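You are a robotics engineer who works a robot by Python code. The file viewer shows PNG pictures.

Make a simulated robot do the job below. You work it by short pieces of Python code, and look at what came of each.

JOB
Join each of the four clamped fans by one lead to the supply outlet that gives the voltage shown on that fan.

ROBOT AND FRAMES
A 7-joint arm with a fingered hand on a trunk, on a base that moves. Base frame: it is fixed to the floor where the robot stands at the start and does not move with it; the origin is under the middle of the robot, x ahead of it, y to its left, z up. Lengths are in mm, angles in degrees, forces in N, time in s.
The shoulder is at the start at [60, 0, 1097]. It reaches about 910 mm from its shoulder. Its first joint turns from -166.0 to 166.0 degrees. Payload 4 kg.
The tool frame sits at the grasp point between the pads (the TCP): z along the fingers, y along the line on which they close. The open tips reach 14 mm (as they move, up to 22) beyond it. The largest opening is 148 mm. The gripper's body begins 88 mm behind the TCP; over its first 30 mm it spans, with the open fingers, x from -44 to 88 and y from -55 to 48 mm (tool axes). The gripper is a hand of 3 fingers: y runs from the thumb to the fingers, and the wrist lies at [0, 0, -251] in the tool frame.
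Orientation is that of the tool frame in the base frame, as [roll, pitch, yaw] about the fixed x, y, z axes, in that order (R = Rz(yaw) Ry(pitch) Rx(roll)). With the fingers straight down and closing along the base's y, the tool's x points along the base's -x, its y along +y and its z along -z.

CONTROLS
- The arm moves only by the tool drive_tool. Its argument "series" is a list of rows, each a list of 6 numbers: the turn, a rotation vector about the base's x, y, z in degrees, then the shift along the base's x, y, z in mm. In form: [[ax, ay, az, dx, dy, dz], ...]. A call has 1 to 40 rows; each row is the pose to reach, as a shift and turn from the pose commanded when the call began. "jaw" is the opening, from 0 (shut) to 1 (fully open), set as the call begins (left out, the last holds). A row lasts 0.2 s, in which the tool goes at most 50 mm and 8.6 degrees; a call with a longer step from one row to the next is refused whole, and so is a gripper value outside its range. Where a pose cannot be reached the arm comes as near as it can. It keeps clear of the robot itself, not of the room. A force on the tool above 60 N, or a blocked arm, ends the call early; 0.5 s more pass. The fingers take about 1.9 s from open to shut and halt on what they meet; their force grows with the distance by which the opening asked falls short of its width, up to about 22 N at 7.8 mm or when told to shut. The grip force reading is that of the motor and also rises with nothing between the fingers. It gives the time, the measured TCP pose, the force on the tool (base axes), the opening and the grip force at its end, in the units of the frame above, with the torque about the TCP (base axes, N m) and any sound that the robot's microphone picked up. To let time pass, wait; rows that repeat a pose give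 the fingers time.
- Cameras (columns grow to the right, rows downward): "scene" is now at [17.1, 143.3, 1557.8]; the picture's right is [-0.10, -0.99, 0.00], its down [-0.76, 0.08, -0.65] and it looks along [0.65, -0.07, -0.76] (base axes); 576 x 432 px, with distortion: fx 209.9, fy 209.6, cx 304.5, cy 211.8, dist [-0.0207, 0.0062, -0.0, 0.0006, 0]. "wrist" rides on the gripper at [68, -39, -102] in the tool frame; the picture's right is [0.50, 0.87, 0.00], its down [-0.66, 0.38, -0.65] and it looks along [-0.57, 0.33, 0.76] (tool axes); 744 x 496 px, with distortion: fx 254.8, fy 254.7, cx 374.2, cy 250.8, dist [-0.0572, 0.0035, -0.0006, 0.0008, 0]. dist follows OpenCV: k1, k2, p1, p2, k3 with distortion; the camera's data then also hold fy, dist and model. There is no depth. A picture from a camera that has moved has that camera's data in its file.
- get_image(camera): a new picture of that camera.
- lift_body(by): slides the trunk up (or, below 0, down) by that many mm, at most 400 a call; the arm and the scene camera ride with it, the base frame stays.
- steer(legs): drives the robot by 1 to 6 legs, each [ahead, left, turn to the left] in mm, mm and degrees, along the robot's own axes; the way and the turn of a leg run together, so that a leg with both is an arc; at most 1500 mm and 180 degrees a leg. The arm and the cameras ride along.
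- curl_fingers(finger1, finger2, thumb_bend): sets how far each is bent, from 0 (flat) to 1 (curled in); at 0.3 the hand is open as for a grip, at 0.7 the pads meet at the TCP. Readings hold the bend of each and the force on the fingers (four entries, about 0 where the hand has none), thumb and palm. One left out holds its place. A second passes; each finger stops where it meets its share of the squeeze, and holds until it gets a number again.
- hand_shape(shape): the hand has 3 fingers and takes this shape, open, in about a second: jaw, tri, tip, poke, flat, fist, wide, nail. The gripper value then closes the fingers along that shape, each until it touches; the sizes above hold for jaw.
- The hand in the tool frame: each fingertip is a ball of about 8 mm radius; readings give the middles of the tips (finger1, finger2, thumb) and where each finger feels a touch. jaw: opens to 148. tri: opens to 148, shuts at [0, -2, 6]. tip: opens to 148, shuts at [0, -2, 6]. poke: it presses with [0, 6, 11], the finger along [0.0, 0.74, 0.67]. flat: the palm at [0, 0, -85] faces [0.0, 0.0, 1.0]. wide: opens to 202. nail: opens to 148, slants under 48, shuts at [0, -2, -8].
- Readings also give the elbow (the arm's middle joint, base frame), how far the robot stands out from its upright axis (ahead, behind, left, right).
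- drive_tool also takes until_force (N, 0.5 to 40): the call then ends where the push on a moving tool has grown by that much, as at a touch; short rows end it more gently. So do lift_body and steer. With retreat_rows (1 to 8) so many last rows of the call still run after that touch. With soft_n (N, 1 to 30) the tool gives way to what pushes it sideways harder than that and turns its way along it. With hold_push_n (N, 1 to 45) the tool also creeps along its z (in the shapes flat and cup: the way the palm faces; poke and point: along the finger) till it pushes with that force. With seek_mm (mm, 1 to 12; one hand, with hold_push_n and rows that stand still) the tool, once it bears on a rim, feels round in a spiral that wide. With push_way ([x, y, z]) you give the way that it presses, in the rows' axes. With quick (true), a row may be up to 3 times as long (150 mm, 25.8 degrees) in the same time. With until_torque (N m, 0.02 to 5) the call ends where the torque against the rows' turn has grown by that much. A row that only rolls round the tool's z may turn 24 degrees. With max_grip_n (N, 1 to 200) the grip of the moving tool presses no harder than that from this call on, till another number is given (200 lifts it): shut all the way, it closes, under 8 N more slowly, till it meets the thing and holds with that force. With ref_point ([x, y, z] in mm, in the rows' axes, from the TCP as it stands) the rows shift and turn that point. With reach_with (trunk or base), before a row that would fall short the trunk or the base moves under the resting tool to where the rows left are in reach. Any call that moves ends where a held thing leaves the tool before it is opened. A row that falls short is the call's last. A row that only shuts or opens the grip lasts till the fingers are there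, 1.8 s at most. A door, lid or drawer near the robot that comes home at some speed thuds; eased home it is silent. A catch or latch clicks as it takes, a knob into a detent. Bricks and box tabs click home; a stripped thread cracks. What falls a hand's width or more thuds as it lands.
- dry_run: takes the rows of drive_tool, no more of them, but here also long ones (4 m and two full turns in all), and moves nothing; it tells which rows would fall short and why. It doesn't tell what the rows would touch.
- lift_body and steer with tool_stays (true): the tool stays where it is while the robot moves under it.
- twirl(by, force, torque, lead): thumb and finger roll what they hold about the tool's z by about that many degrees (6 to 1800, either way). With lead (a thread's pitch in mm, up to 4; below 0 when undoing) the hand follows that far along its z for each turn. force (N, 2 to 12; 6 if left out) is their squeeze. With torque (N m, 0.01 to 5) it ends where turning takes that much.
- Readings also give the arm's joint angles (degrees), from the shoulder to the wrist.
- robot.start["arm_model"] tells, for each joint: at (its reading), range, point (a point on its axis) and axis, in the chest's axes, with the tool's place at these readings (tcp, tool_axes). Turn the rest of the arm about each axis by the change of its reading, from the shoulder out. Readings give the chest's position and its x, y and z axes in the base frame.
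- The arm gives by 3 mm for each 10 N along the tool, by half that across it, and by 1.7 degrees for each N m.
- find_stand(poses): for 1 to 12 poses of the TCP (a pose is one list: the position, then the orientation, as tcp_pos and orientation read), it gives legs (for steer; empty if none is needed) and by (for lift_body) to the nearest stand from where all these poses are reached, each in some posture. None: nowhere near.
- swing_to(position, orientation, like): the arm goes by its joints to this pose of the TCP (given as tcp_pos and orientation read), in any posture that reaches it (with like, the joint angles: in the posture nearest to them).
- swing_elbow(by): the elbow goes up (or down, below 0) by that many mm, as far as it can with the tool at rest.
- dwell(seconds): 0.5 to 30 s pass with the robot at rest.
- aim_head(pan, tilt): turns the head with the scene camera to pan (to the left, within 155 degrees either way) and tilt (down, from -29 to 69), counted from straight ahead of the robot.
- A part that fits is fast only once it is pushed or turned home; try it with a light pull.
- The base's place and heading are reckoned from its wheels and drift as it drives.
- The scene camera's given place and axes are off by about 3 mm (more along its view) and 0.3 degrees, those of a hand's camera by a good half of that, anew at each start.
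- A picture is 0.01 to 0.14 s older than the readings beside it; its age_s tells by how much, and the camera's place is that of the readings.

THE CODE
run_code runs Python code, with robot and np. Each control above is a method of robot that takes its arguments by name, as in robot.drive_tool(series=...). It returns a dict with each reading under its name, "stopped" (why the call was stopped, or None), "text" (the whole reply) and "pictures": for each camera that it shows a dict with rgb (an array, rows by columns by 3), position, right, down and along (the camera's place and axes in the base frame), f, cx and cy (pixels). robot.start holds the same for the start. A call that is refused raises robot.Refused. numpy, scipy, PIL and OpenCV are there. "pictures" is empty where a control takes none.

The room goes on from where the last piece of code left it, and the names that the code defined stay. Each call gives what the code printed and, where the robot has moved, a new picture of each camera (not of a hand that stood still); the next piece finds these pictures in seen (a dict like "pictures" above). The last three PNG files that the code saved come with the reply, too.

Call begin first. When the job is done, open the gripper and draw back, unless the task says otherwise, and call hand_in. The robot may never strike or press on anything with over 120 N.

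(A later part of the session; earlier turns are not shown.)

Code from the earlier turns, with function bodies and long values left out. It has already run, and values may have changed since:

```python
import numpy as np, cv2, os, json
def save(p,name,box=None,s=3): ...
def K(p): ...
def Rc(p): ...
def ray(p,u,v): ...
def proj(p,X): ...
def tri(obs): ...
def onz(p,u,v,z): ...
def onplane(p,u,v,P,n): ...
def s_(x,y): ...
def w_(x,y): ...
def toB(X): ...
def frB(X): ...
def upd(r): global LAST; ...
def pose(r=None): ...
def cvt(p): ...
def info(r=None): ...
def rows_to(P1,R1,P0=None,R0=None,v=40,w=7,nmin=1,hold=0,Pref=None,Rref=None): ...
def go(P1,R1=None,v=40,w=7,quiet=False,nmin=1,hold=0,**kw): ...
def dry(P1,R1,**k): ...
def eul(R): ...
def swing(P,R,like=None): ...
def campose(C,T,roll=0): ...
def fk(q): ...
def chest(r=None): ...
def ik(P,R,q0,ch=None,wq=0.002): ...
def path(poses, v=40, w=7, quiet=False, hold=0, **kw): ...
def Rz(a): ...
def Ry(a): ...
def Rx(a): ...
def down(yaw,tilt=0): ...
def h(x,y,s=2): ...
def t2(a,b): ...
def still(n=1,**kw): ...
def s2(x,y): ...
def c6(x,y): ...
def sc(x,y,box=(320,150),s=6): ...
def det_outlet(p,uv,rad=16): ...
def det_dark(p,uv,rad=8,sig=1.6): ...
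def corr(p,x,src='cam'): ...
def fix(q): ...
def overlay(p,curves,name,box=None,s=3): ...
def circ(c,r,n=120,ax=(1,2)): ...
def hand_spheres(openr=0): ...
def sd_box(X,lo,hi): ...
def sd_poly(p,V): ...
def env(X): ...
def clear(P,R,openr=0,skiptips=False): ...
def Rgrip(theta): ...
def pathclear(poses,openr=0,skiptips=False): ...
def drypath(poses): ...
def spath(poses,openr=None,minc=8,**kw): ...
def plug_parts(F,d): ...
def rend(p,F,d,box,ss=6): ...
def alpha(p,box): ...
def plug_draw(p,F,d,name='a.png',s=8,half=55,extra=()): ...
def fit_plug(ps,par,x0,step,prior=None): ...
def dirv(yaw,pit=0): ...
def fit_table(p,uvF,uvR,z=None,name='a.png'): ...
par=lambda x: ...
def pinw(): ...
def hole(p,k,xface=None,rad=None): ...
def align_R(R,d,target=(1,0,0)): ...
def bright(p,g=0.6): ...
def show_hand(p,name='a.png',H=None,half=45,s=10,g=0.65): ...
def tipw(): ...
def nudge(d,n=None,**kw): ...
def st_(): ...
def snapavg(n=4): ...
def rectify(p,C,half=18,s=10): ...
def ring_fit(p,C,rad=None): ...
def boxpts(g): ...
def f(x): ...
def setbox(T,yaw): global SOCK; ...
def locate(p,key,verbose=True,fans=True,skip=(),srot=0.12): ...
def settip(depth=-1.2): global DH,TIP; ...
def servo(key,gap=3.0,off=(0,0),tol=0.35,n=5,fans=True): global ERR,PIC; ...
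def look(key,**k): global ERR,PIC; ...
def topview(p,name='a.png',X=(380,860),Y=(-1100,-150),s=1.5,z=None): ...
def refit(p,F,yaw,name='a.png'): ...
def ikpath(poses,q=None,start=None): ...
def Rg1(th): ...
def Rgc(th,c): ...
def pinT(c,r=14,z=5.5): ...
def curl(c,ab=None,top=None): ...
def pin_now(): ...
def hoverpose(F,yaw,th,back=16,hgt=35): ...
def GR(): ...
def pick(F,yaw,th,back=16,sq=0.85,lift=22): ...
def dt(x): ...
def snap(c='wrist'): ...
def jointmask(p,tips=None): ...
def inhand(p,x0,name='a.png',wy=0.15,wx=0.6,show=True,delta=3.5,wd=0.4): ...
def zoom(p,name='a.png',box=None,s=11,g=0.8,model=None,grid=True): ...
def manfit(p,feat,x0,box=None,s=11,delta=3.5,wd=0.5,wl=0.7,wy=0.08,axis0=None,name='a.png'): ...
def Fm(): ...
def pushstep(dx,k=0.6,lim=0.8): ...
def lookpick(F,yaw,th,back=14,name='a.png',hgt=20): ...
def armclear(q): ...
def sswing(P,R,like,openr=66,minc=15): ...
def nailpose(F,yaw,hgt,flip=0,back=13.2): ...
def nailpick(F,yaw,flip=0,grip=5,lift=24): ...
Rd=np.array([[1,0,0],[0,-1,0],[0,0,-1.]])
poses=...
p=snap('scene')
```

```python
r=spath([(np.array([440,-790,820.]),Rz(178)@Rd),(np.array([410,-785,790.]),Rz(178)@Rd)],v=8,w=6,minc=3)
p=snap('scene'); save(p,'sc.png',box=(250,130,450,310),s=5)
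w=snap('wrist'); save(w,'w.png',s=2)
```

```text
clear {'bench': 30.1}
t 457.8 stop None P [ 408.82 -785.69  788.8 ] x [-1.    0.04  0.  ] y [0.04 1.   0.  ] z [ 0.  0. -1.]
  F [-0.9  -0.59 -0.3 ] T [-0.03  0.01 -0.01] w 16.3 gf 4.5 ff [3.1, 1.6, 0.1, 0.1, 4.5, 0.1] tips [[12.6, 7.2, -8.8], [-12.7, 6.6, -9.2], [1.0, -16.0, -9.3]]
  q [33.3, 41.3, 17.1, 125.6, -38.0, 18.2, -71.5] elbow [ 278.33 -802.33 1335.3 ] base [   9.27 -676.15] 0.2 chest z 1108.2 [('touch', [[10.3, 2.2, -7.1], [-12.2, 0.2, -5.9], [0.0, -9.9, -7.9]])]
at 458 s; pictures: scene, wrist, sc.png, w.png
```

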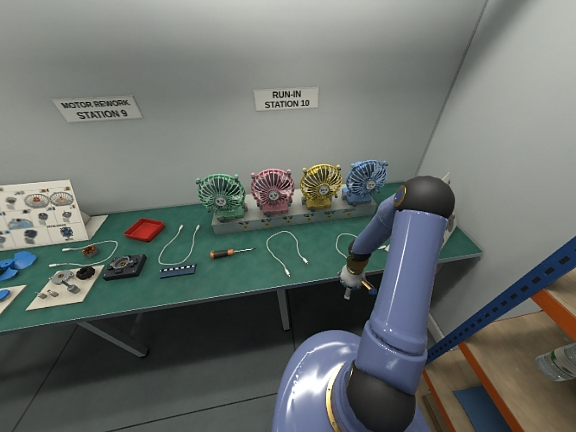

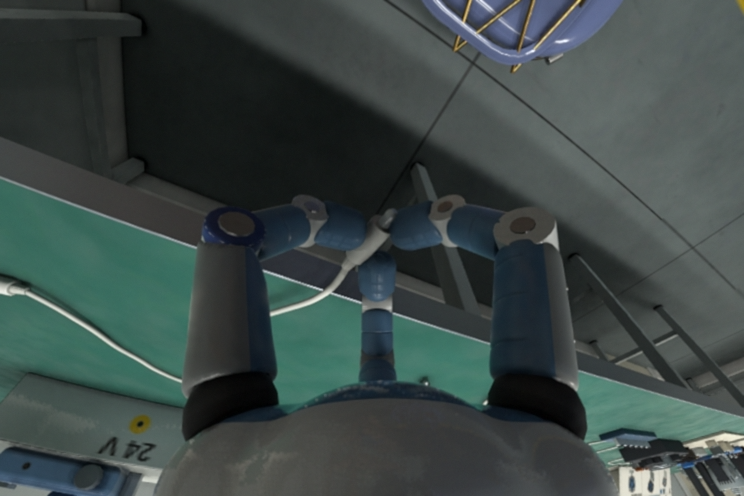

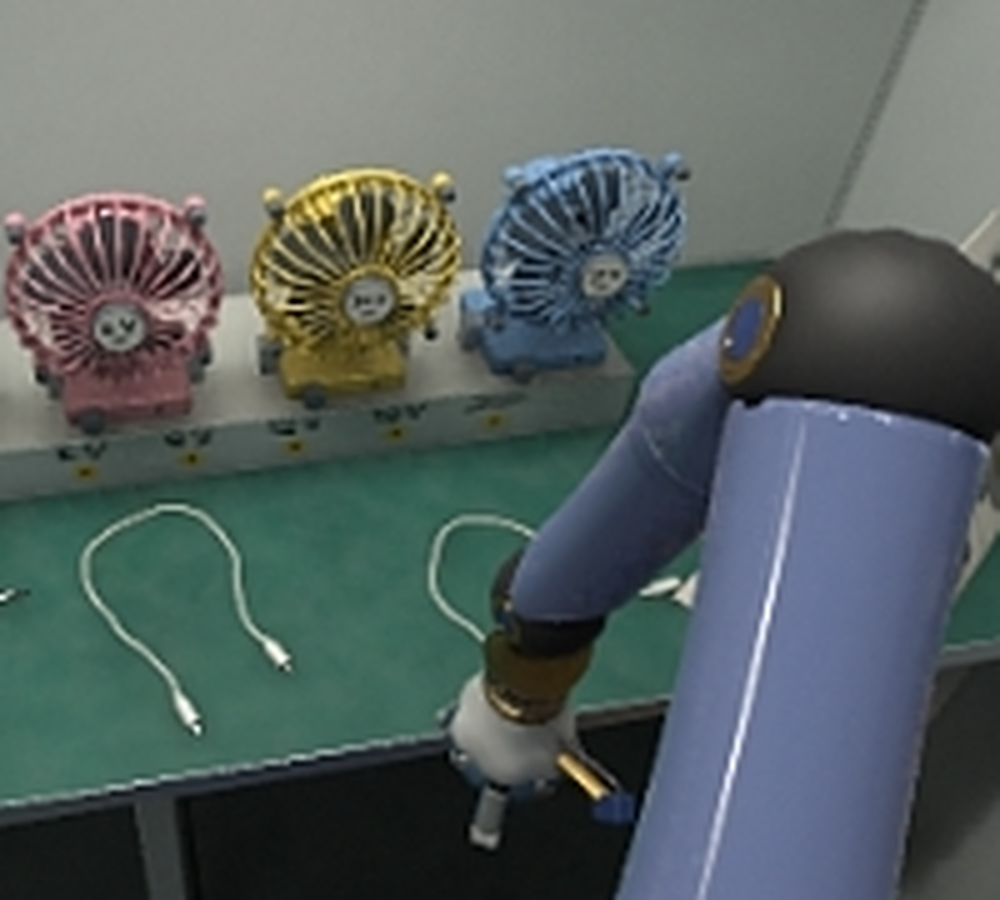

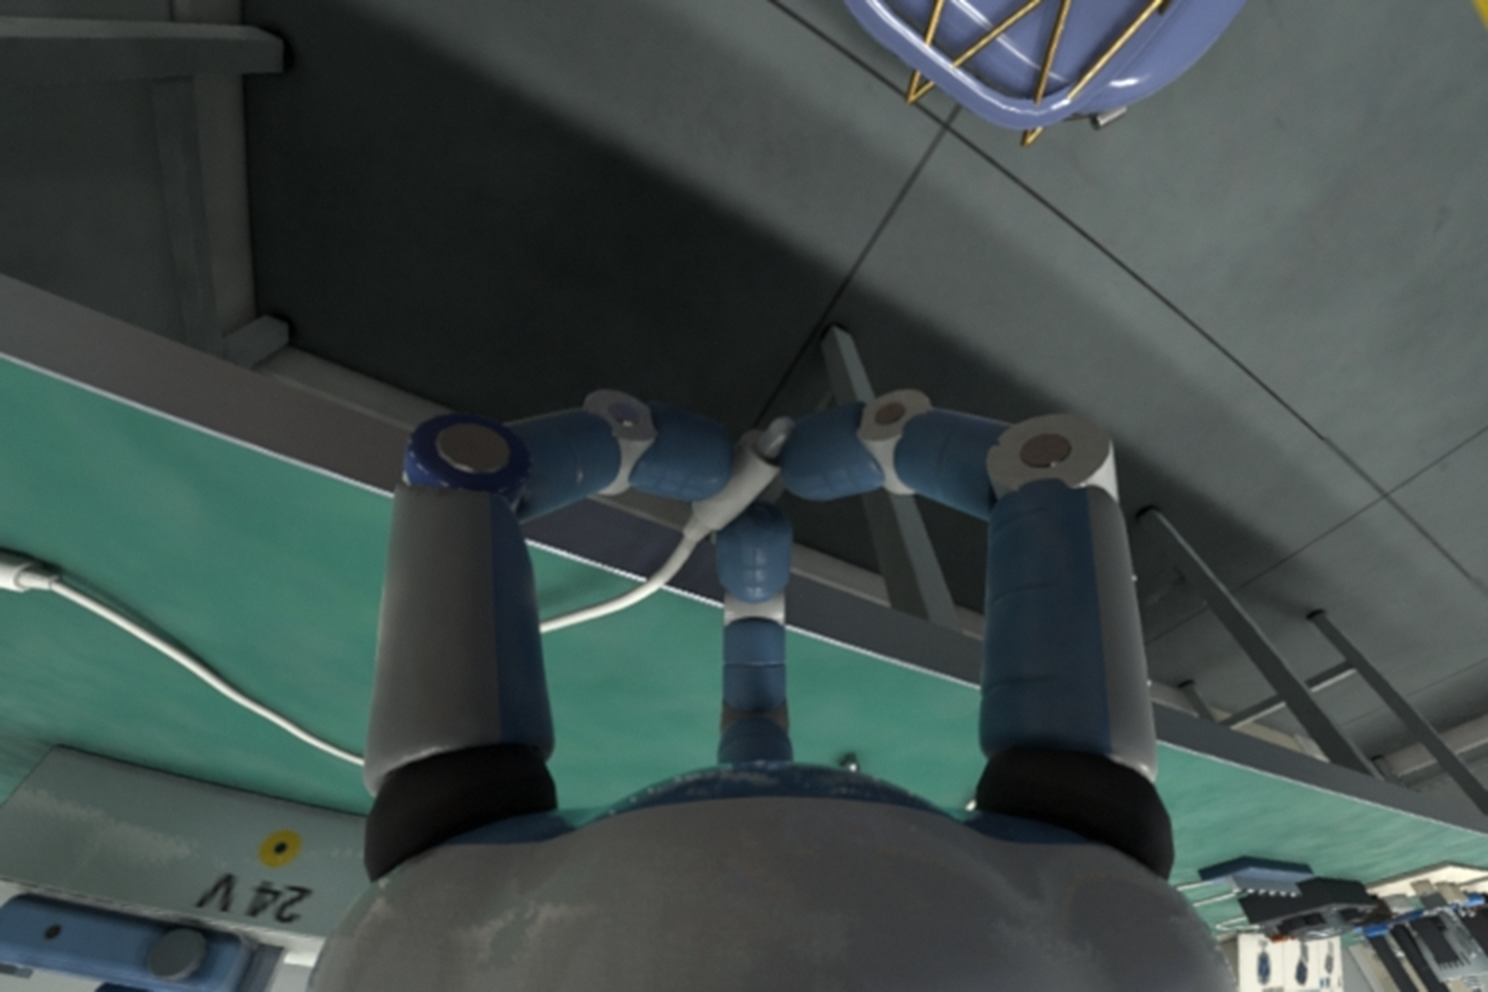

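```python
r=go([412,-787,772],Rz(178)@Rd,v=6,quiet=True)
r=still(6,jaw=0.3)
info()
r=go([412,-787,860],Rz(178)@Rd,v=15)
if r['stopped']: r=go([412,-787,860],Rz(178)@Rd,v=15)
upd(robot.dwell(seconds=1.5))
w=snap('wrist'); save(w,'w.png',s=2)
p=snap('scene'); save(p,'sc.png',box=(250,130,450,310),s=5)
```

```text
t 460.9 stop None P [ 411.91 -788.64  773.4 ] x [-1.    0.03  0.  ] y [ 0.03  1.   -0.  ] z [-0. -0. -1.]
  F [-0.71 -0.13 -0.4 ] T [-0.   -0.03 -0.03] w 46.5 gf 0.0 ff [0.1, 0.0, 0.0, 0.0, 0.0, 0.0] tips [[26.2, 15.4, -8.0], [-26.1, 15.3, -8.4], [0.5, -30.8, -8.3]]
  q [30.6, 44.0, 14.3, 124.3, -39.3, 16.3, -69.9] elbow [ 292.23 -797.28 1328.4 ] base [   9.27 -676.15] 0.2 chest z 1108.2 []
t 462.7 stop None P [ 413.28 -787.48  861.2 ] x [-1.    0.04  0.  ] y [ 0.04  1.   -0.  ] z [-0. -0. -1.]
  F [0.46 0.57 0.5 ] T [ 0.01 -0.    0.01] w 46.5 gf 0.0 ff [0.1, 0.1, 0.0, 0.1, 0.0, 0.1] tips [[26.2, 15.4, -8.0], [-26.1, 15.3, -8.4], [0.5, -30.8, -8.3]]
  q [42.0, 31.1, 27.7, 126.2, -29.8, 28.9, -79.0] elbow [ 230.84 -797.19 1382.7 ] base [   9.27 -676.15] 0.2 chest z 1108.2 []
at 464 s; pictures: scene, wrist, w.png, sc.png
```

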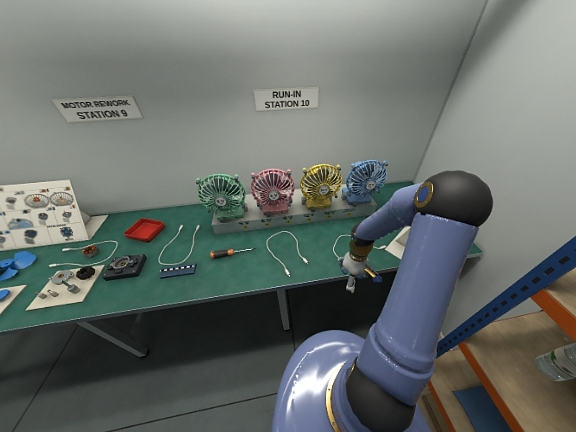

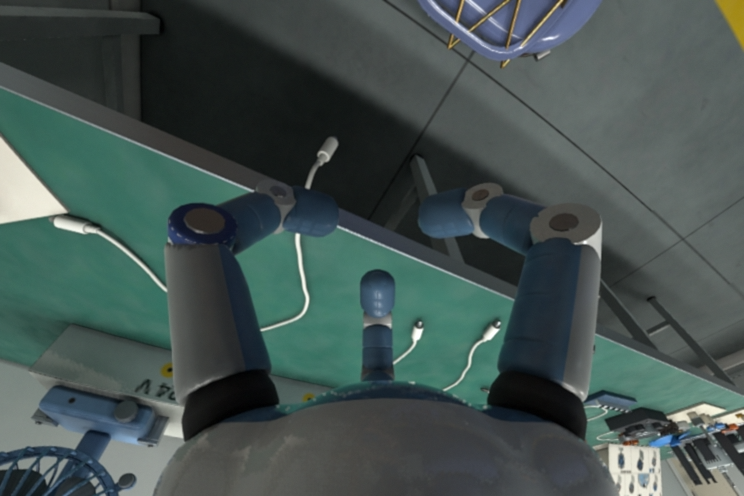

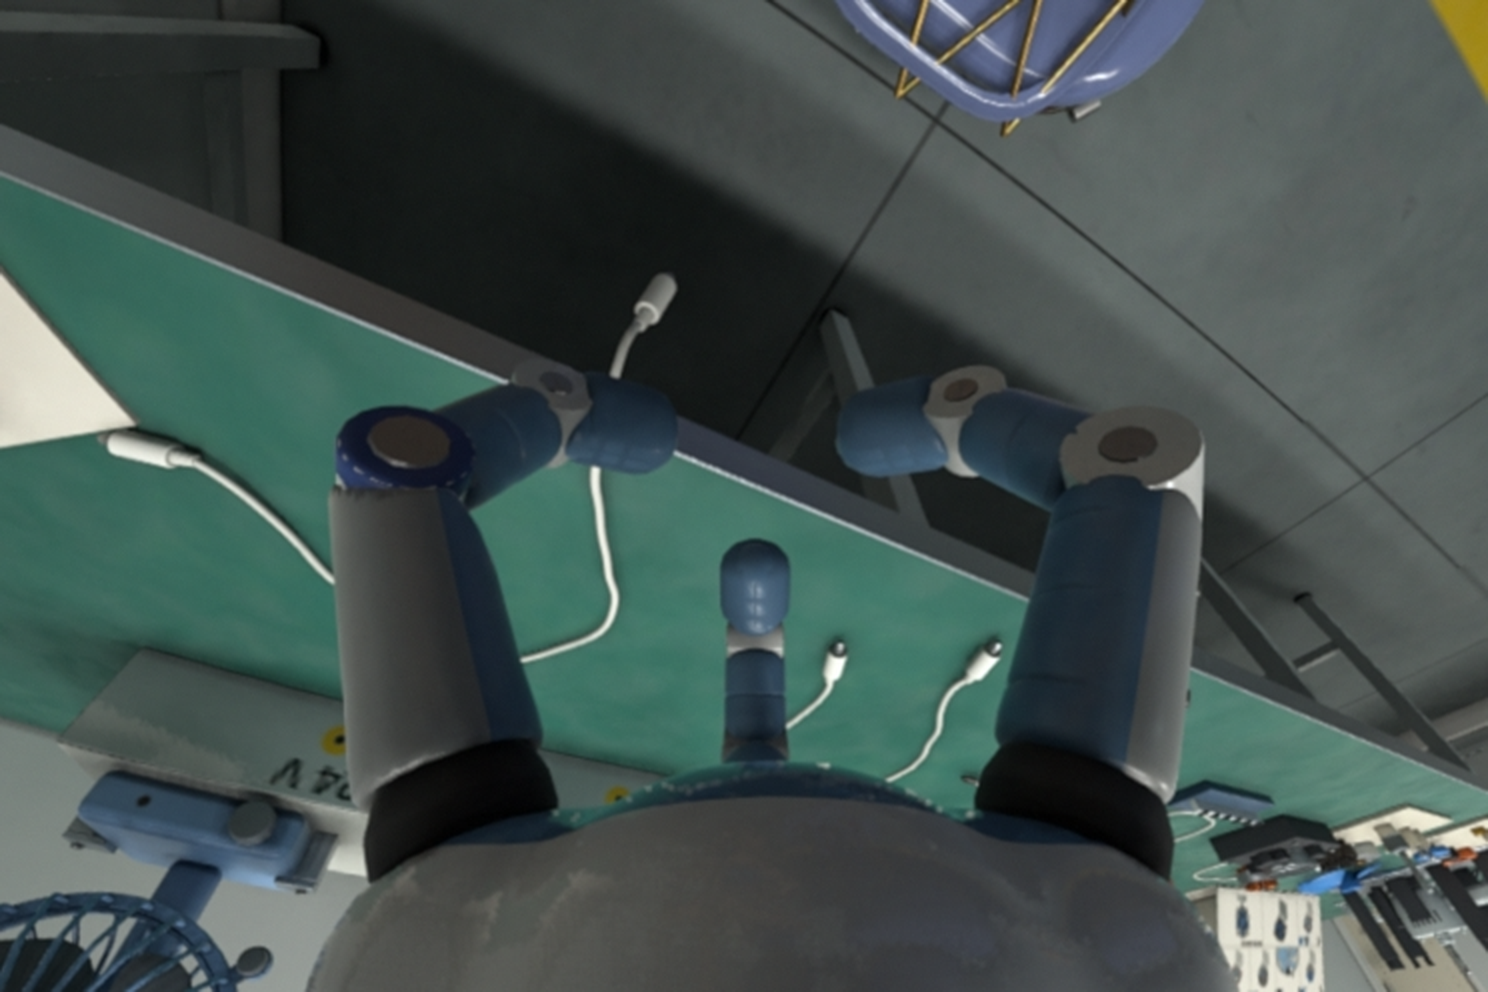

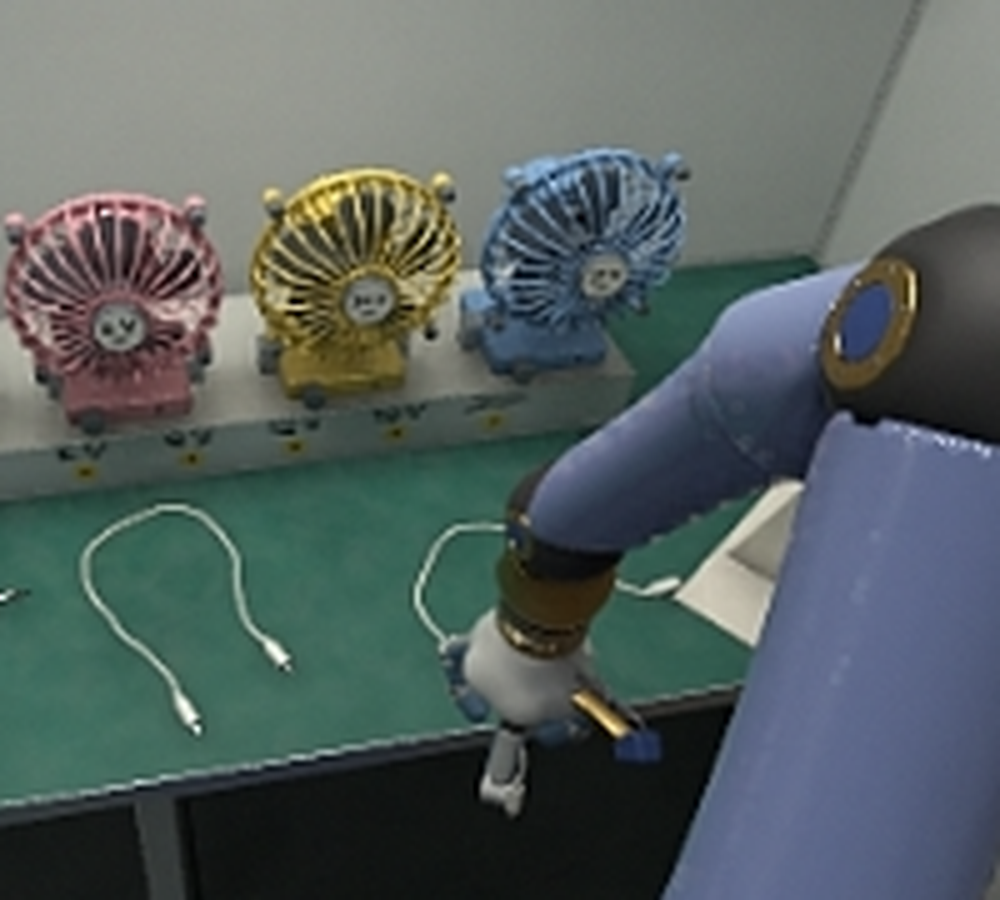

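```python
wA=snapavg(3)
upd(robot.hand_shape(shape='tip'))
r=still(2,jaw=0.5,max_grip_n=200)
r=spath([(np.array([430,-810,830.]),Rz(90)@Rd)],v=15,w=8,openr=40)
upd(robot.dwell(seconds=1))
wB=snapavg(3); save(wB,'w.png',s=2)
save(wA,'a.png',box=(290,115,370,195),s=10)
```

```text
clear {'bench': 38.7}
t 470.2 stop None P [ 429.44 -807.2   828.1 ] x [-0.  1.  0.] y [ 1.    0.   -0.01] z [-0.01  0.   -1.  ]
  F [0.89 0.82 0.2 ] T [-0.02 -0.    0.  ] w 73.6 gf 0.0 ff [0.1, 0.0, 0.1, 0.1, 0.0, 0.0] tips [[39.0, 22.5, 6.0], [-38.2, 23.1, 5.3], [0.1, -46.8, 6.6]]
  q [23.6, 35.4, 4.0, 121.1, -5.6, 24.0, -15.3] elbow [ 275.51 -763.07 1361.  ] base [   9.27 -676.15] 0.2 chest z 1108.2 []
at 471 s; pictures: scene, wrist, w.png, a.png
```

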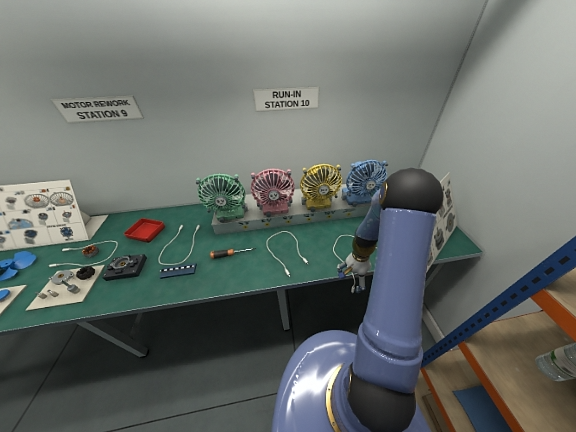

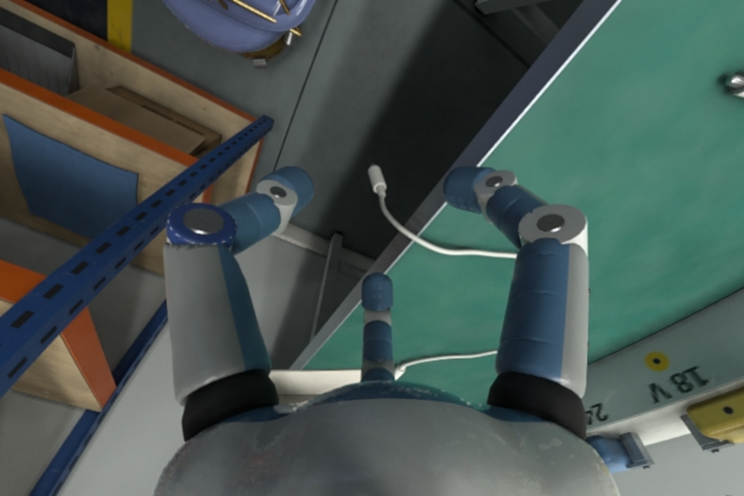

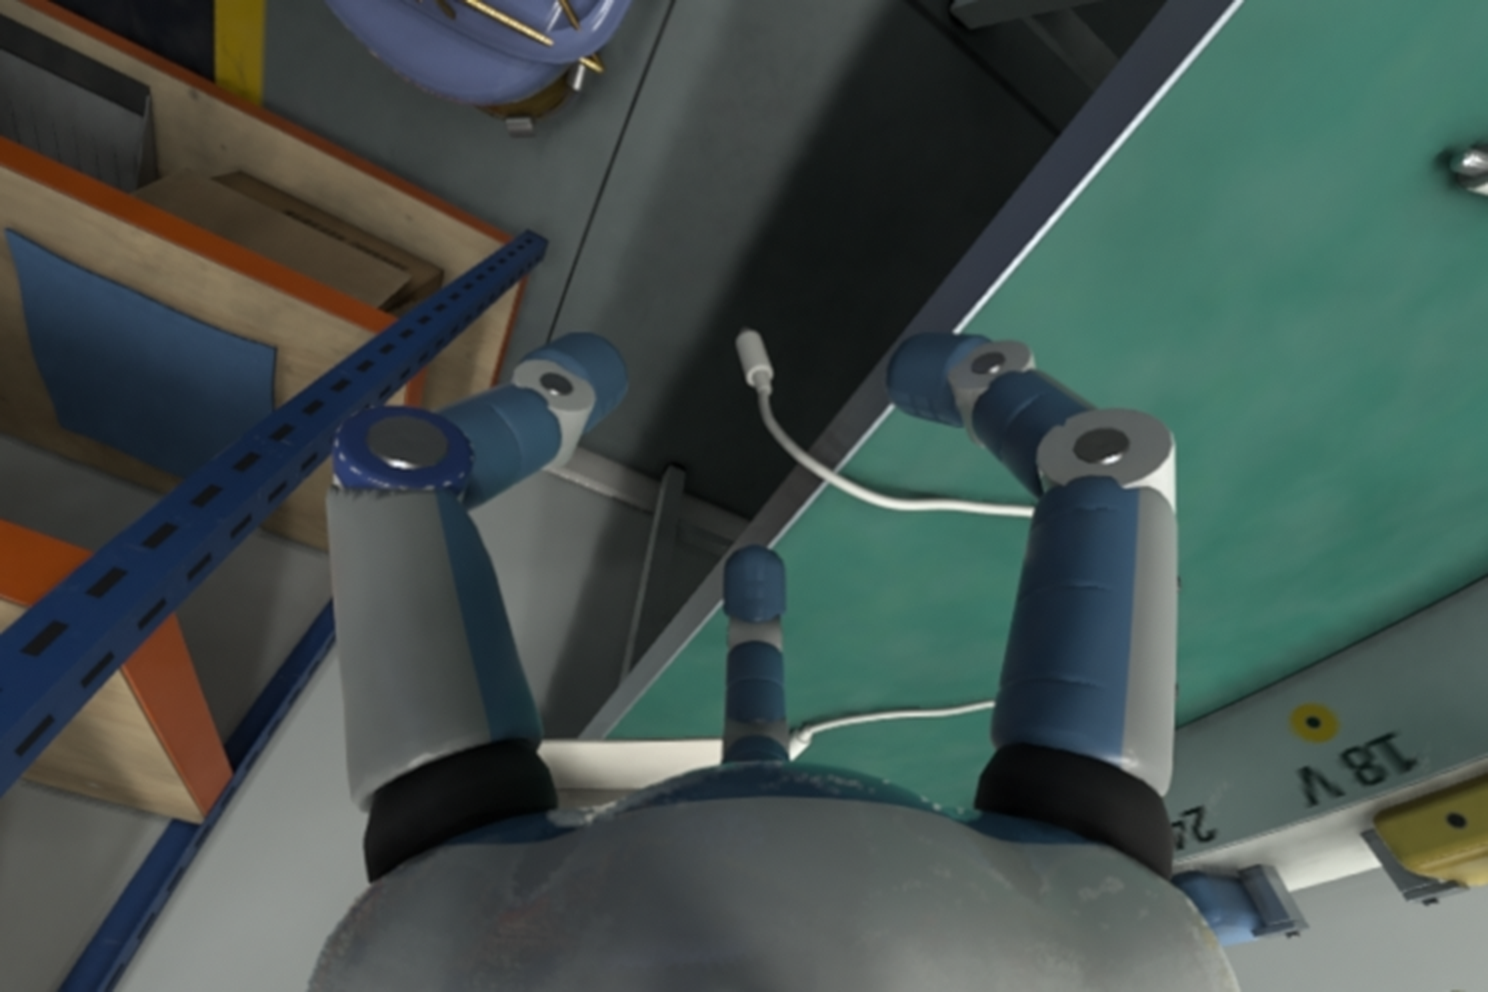

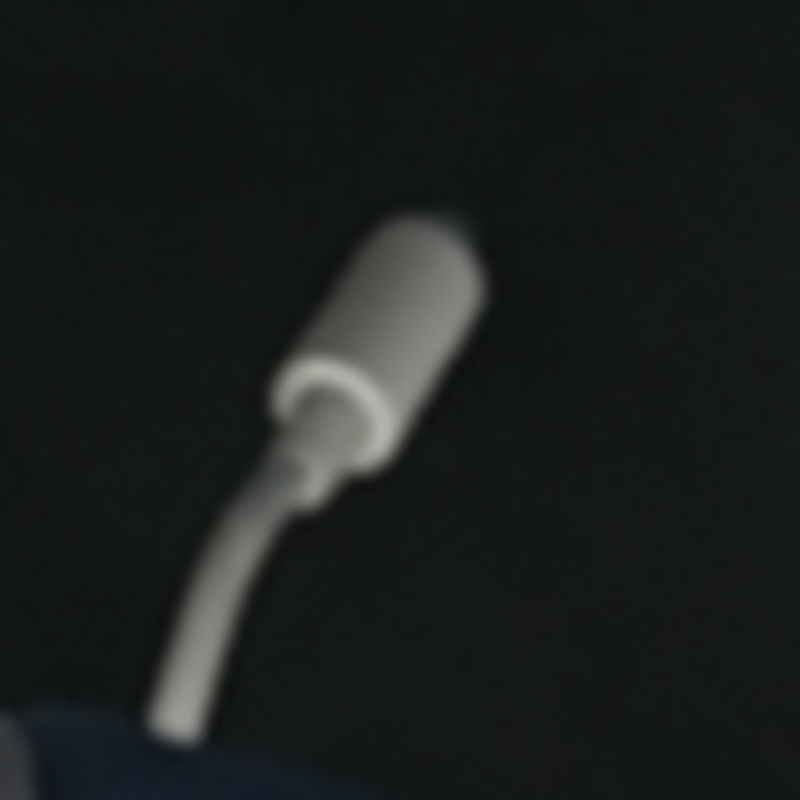

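```python
save(wB,'b.png',box=(340,145,420,225),s=10)
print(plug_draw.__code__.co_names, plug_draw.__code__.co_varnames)
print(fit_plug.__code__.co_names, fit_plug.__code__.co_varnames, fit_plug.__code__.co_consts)
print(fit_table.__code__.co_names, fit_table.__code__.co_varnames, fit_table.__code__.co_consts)
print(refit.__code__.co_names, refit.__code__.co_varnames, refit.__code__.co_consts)
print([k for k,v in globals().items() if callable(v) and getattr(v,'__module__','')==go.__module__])
```

```text
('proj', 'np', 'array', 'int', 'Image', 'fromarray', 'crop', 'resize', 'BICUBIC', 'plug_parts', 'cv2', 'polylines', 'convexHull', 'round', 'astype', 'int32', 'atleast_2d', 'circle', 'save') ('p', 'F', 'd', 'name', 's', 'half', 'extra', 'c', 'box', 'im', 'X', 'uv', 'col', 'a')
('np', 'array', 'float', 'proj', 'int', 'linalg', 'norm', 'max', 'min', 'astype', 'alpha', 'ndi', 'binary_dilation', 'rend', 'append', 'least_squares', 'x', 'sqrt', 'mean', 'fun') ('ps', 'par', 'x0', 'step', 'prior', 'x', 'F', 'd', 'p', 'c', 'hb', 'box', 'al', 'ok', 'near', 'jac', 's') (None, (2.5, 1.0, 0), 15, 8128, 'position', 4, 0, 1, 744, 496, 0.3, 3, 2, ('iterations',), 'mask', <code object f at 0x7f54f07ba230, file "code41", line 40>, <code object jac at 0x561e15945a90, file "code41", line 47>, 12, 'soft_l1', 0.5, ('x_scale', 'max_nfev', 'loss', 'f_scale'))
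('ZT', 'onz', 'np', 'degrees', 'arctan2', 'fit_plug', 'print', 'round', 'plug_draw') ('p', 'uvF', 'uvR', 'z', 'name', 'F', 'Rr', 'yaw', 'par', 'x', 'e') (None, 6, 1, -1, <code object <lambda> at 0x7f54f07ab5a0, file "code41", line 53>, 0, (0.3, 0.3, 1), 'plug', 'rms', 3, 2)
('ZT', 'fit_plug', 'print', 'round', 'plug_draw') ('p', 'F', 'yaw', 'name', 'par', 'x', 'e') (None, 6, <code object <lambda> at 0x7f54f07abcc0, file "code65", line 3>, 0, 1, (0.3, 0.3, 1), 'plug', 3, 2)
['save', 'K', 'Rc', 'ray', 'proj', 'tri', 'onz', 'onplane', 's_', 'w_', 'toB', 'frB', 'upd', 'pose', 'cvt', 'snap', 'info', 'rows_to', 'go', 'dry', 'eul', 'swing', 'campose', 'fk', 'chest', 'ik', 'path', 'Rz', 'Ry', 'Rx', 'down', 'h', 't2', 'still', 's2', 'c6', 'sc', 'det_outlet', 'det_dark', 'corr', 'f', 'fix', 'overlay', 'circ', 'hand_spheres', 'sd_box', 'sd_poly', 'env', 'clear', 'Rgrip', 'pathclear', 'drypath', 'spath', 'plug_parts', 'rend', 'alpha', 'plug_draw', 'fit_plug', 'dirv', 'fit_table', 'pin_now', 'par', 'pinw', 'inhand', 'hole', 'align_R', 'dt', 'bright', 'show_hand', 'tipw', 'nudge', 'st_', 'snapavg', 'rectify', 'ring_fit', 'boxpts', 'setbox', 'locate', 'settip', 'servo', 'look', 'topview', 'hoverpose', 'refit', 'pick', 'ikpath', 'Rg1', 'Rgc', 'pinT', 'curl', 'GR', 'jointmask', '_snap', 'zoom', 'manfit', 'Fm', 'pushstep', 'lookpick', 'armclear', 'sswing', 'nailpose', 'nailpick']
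at 471 s; pictures: b.png
```

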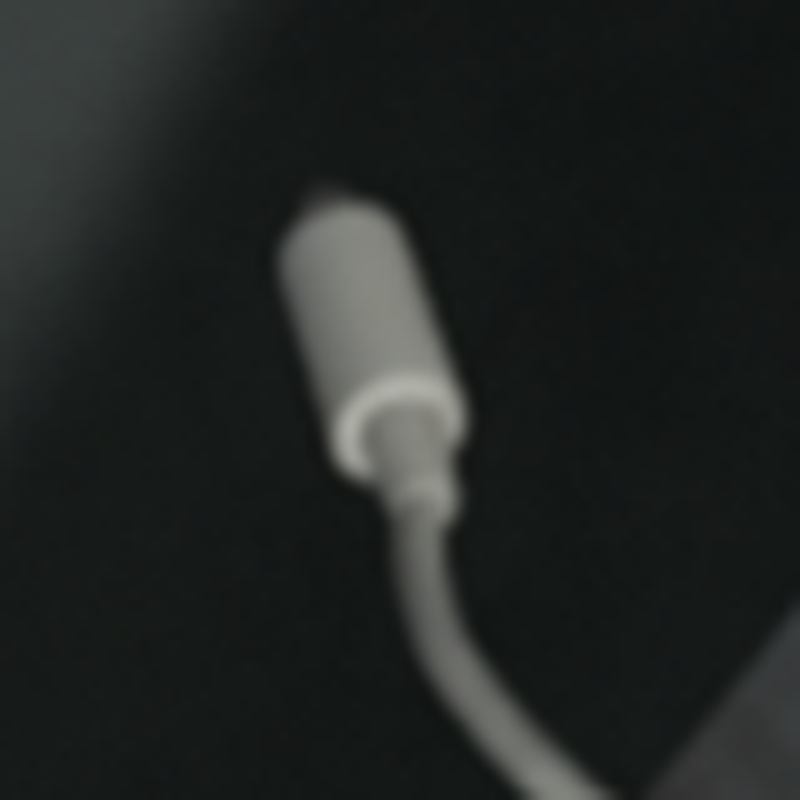

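```python
Rr,e1=tri([(wA,322.7,156.0),(wB,379.5,187.5)])
Ff,e2=tri([(wA,332.5,141.3),(wB,373.7,169.7)])
d=Ff-Rr; L=np.linalg.norm(d); d/=L
print(Rr,e1,Ff,e2,L,d,np.degrees(np.arccos(-d[2])))
Ff=Rr+26.3*d
plug_draw(wA,Ff,d,'a.png'); plug_draw(wB,Ff,d,'b.png')
print(onz(wB,421,236,780), onz(wB,480,166,780), onz(wB,300,362,780))
```

```text
[ 444.9  -827.91  723.98] [0.04 0.04] [ 436.67 -824.84  699.31] [0.4 0.4] 26.182482931978832 [-0.31  0.12 -0.94] 19.589564921559187
[ 477.71 -822.94  780.  ] [ 476.66 -759.86  780.  ] [  466.46 -1065.95   780.  ]
at 471 s; pictures: a.png, b.png
```

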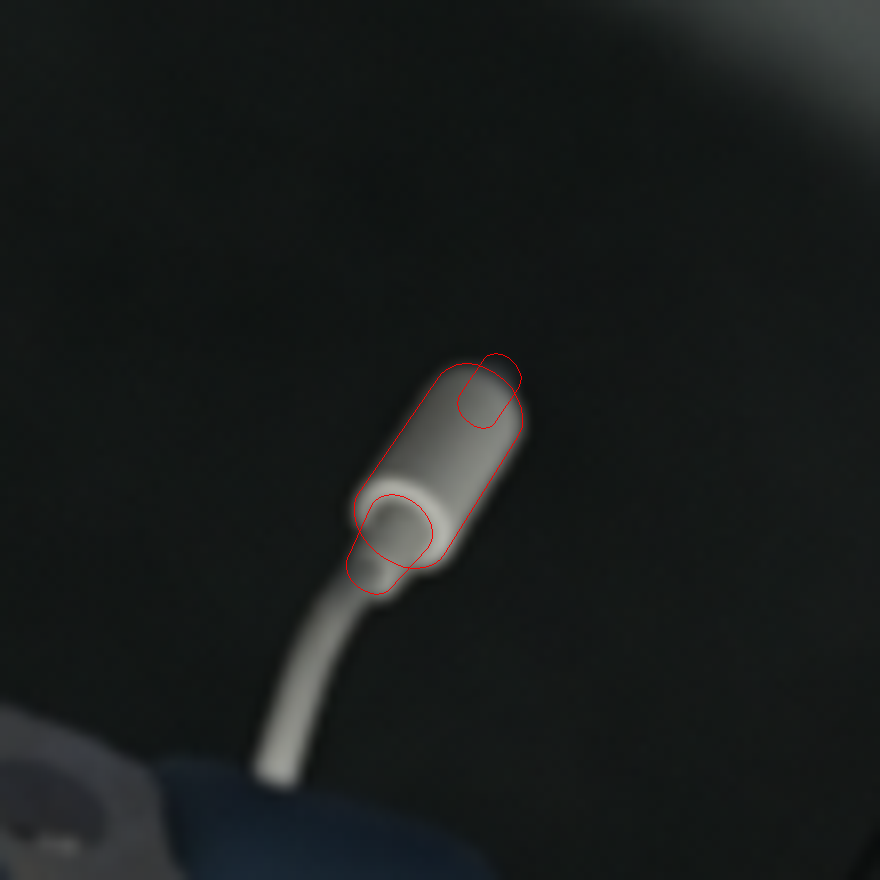

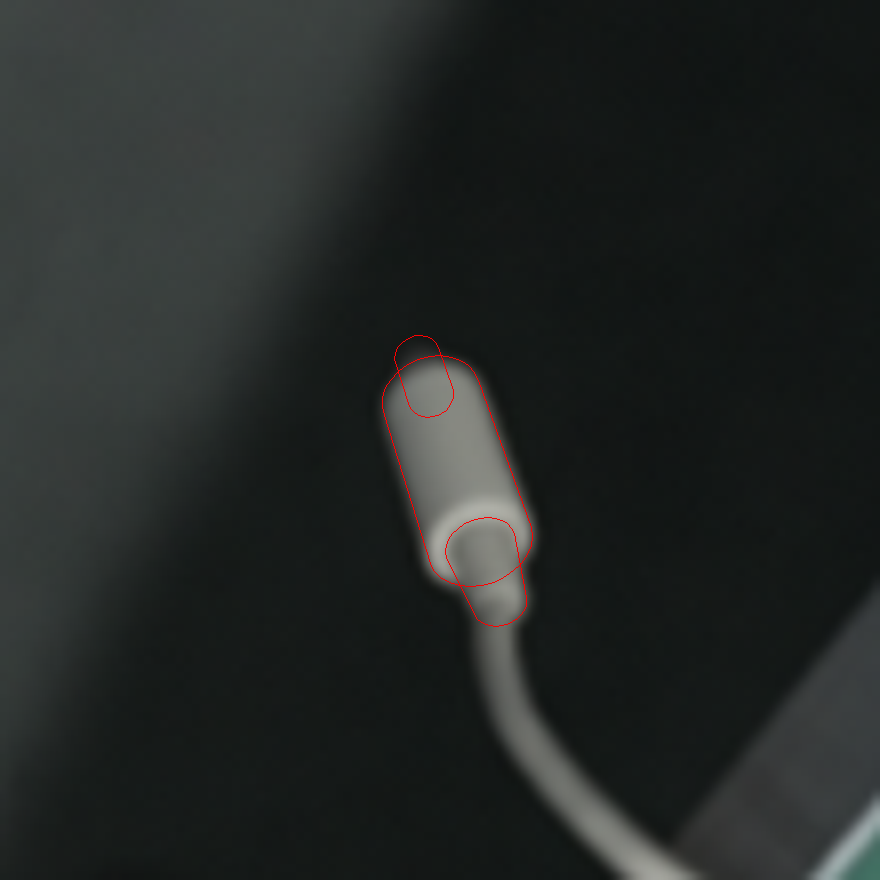

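```python
def frame_zy(z,y):
    z=np.array(z,float);z/=np.linalg.norm(z);y=np.array(y,float);y=y-z*(y@z);y/=np.linalg.norm(y)
    return np.c_[np.cross(y,z),y,z]
G=Ff-19*d
Rg=frame_zy([0,0.12,-1],[1,0,0])
Pg=G-5.5*Rg[:,2]+np.array([-4,0,0.5])
print(G,Pg,Rg.T@d)
r=still(2,jaw=0.22)
r=go(Pg-90*Rg[:,2],Rg,v=12,quiet=True)
print(drypath([(Pg,Rg)]))
r=go(Pg-35*Rg[:,2],Rg,v=5,until_force=4)
w=snap('wrist'); save(w,'w.png',box=(250,130,520,330),s=4)
```

```text
[ 442.6  -827.06  717.1 ] [ 438.6  -827.71  723.06] [ 0.   -0.31  0.95]
every row is in reach
t 477.0 stop None P [ 439.12 -832.42  756.3 ] x [0.   0.99 0.12] y [ 1. -0.  0.] z [ 0.    0.12 -0.99]
  F [-0.05  0.13  0.3 ] T [0.02 0.06 0.  ] w 31.7 gf 0.0 ff [0.0, 0.0, 0.0, 0.0, 0.0, 0.0] tips [[20.6, 12.8, 5.8], [-20.3, 11.6, 6.1], [0.8, -24.9, 5.5]]
  q [34.9, 49.5, 9.5, 112.2, -2.8, 21.8, -25.6] elbow [ 297.84 -830.   1298.5 ] base [   9.27 -676.15] 0.2 chest z 1108.2 []
at 477 s; pictures: scene, wrist, w.png
```

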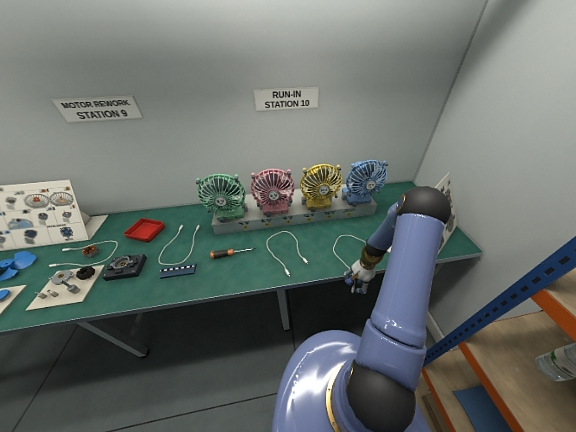

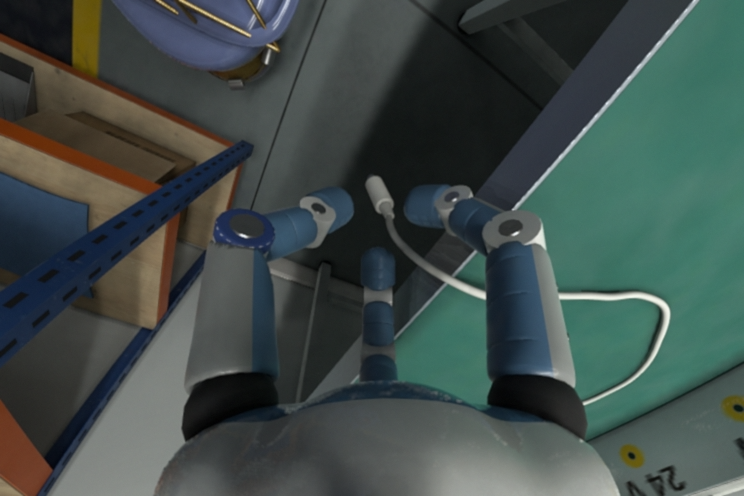

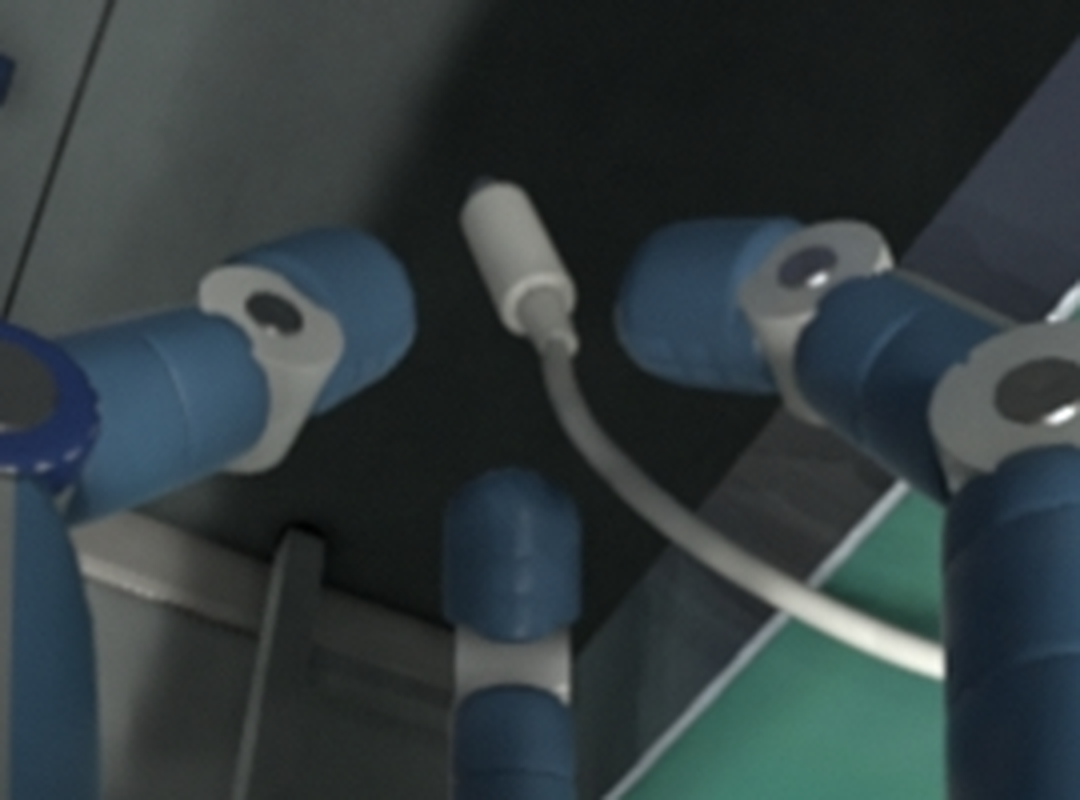

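```python
r=go(Pg,Rg,v=4,until_force=4)
w=snapavg(2); plug_draw(w,Ff,d,'a.png',s=7,half=70)
P,R=pose(); print(R.T@(Ff-P),R.T@d)
```

```text
t 479.2 stop None P [ 436.8  -826.65  724.5 ] x [-0.01  0.99  0.12] y [1.   0.01 0.  ] z [-0.    0.12 -0.99]
  F [-0.89 -0.82  0.1 ] T [ 0.   -0.02  0.02] w 31.7 gf 0.0 ff [0.0, 0.1, 0.1, 0.0, 0.0, 0.0] tips [[20.6, 12.8, 5.8], [-20.3, 11.6, 6.1], [0.8, -24.9, 5.5]]
  q [33.4, 54.5, 8.5, 111.1, -3.3, 17.9, -25.1] elbow [ 316.6  -830.61 1276.6 ] base [   9.27 -676.15] 0.2 chest z 1108.2 []
[-1.14 -0.15 25.34] [ 0.01 -0.31  0.95]
at 479 s; pictures: scene, wrist, a.png
```

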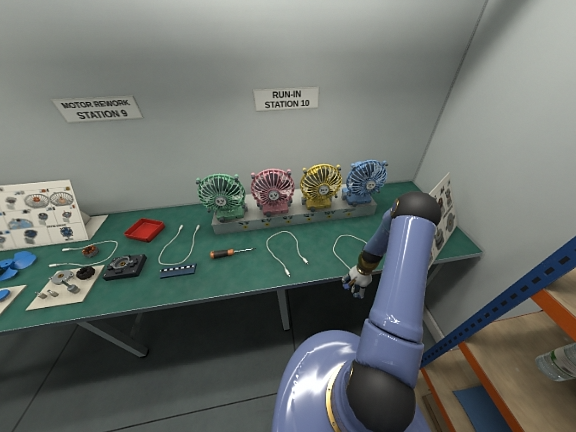

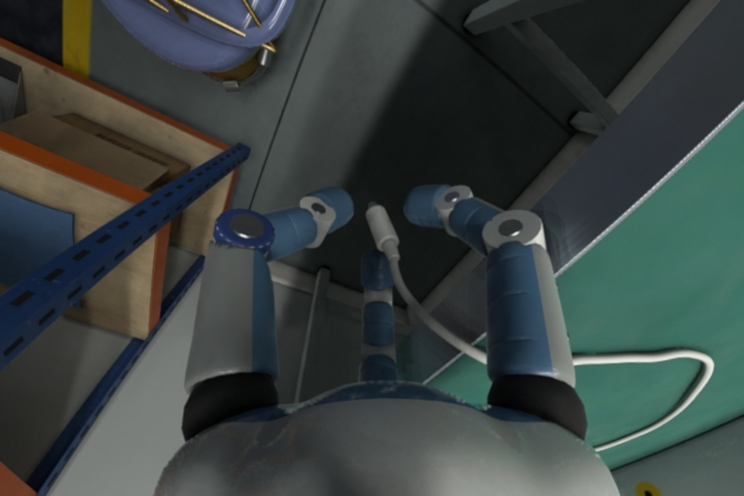

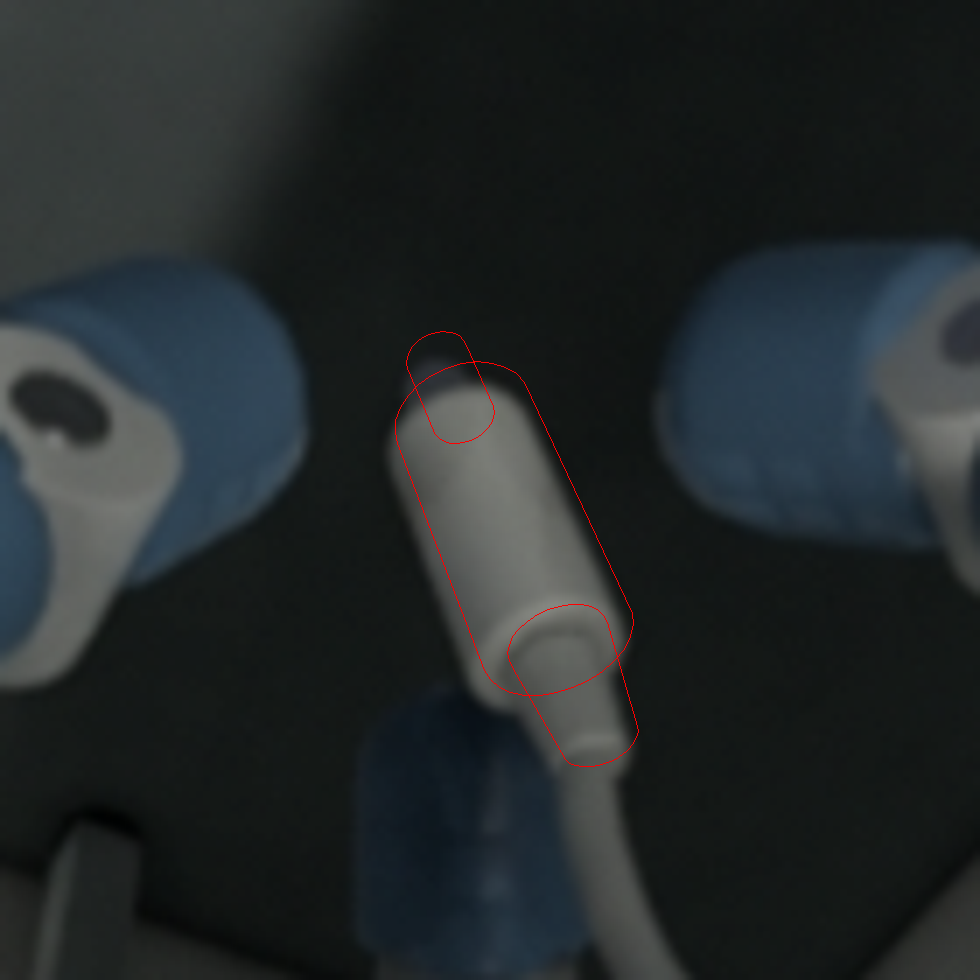

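```python
r=still(8,jaw=0,max_grip_n=6); info()
w1=snapavg(2); zoom(w1,'a.png')
```

```text
t 481.8 stop None P [ 436.7  -826.61  724.7 ] x [-0.01  0.99  0.12] y [1.   0.01 0.  ] z [-0.    0.12 -0.99]
  F [ 0.28 -0.88  0.3 ] T [-0.02 -0.01  0.02] w 7.5 gf 5.6 ff [6.2, 5.7, 0.0, 0.0, 4.5, 0.0] tips [[11.6, 6.9, 6.2], [-10.0, 4.8, 6.3], [0.6, -9.8, 5.6]]
  q [33.4, 54.5, 8.5, 111.1, -3.3, 17.9, -25.2] elbow [ 315.96 -831.1  1274.6 ] base [   9.27 -676.15] 0.2 chest z 1108.2 [('touch', [[6.4, 4.5, 4.6], [-3.4, 4.6, 5.3], [1.1, -4.4, 6.3]])]
at 482 s; pictures: scene, wrist, a.png
```

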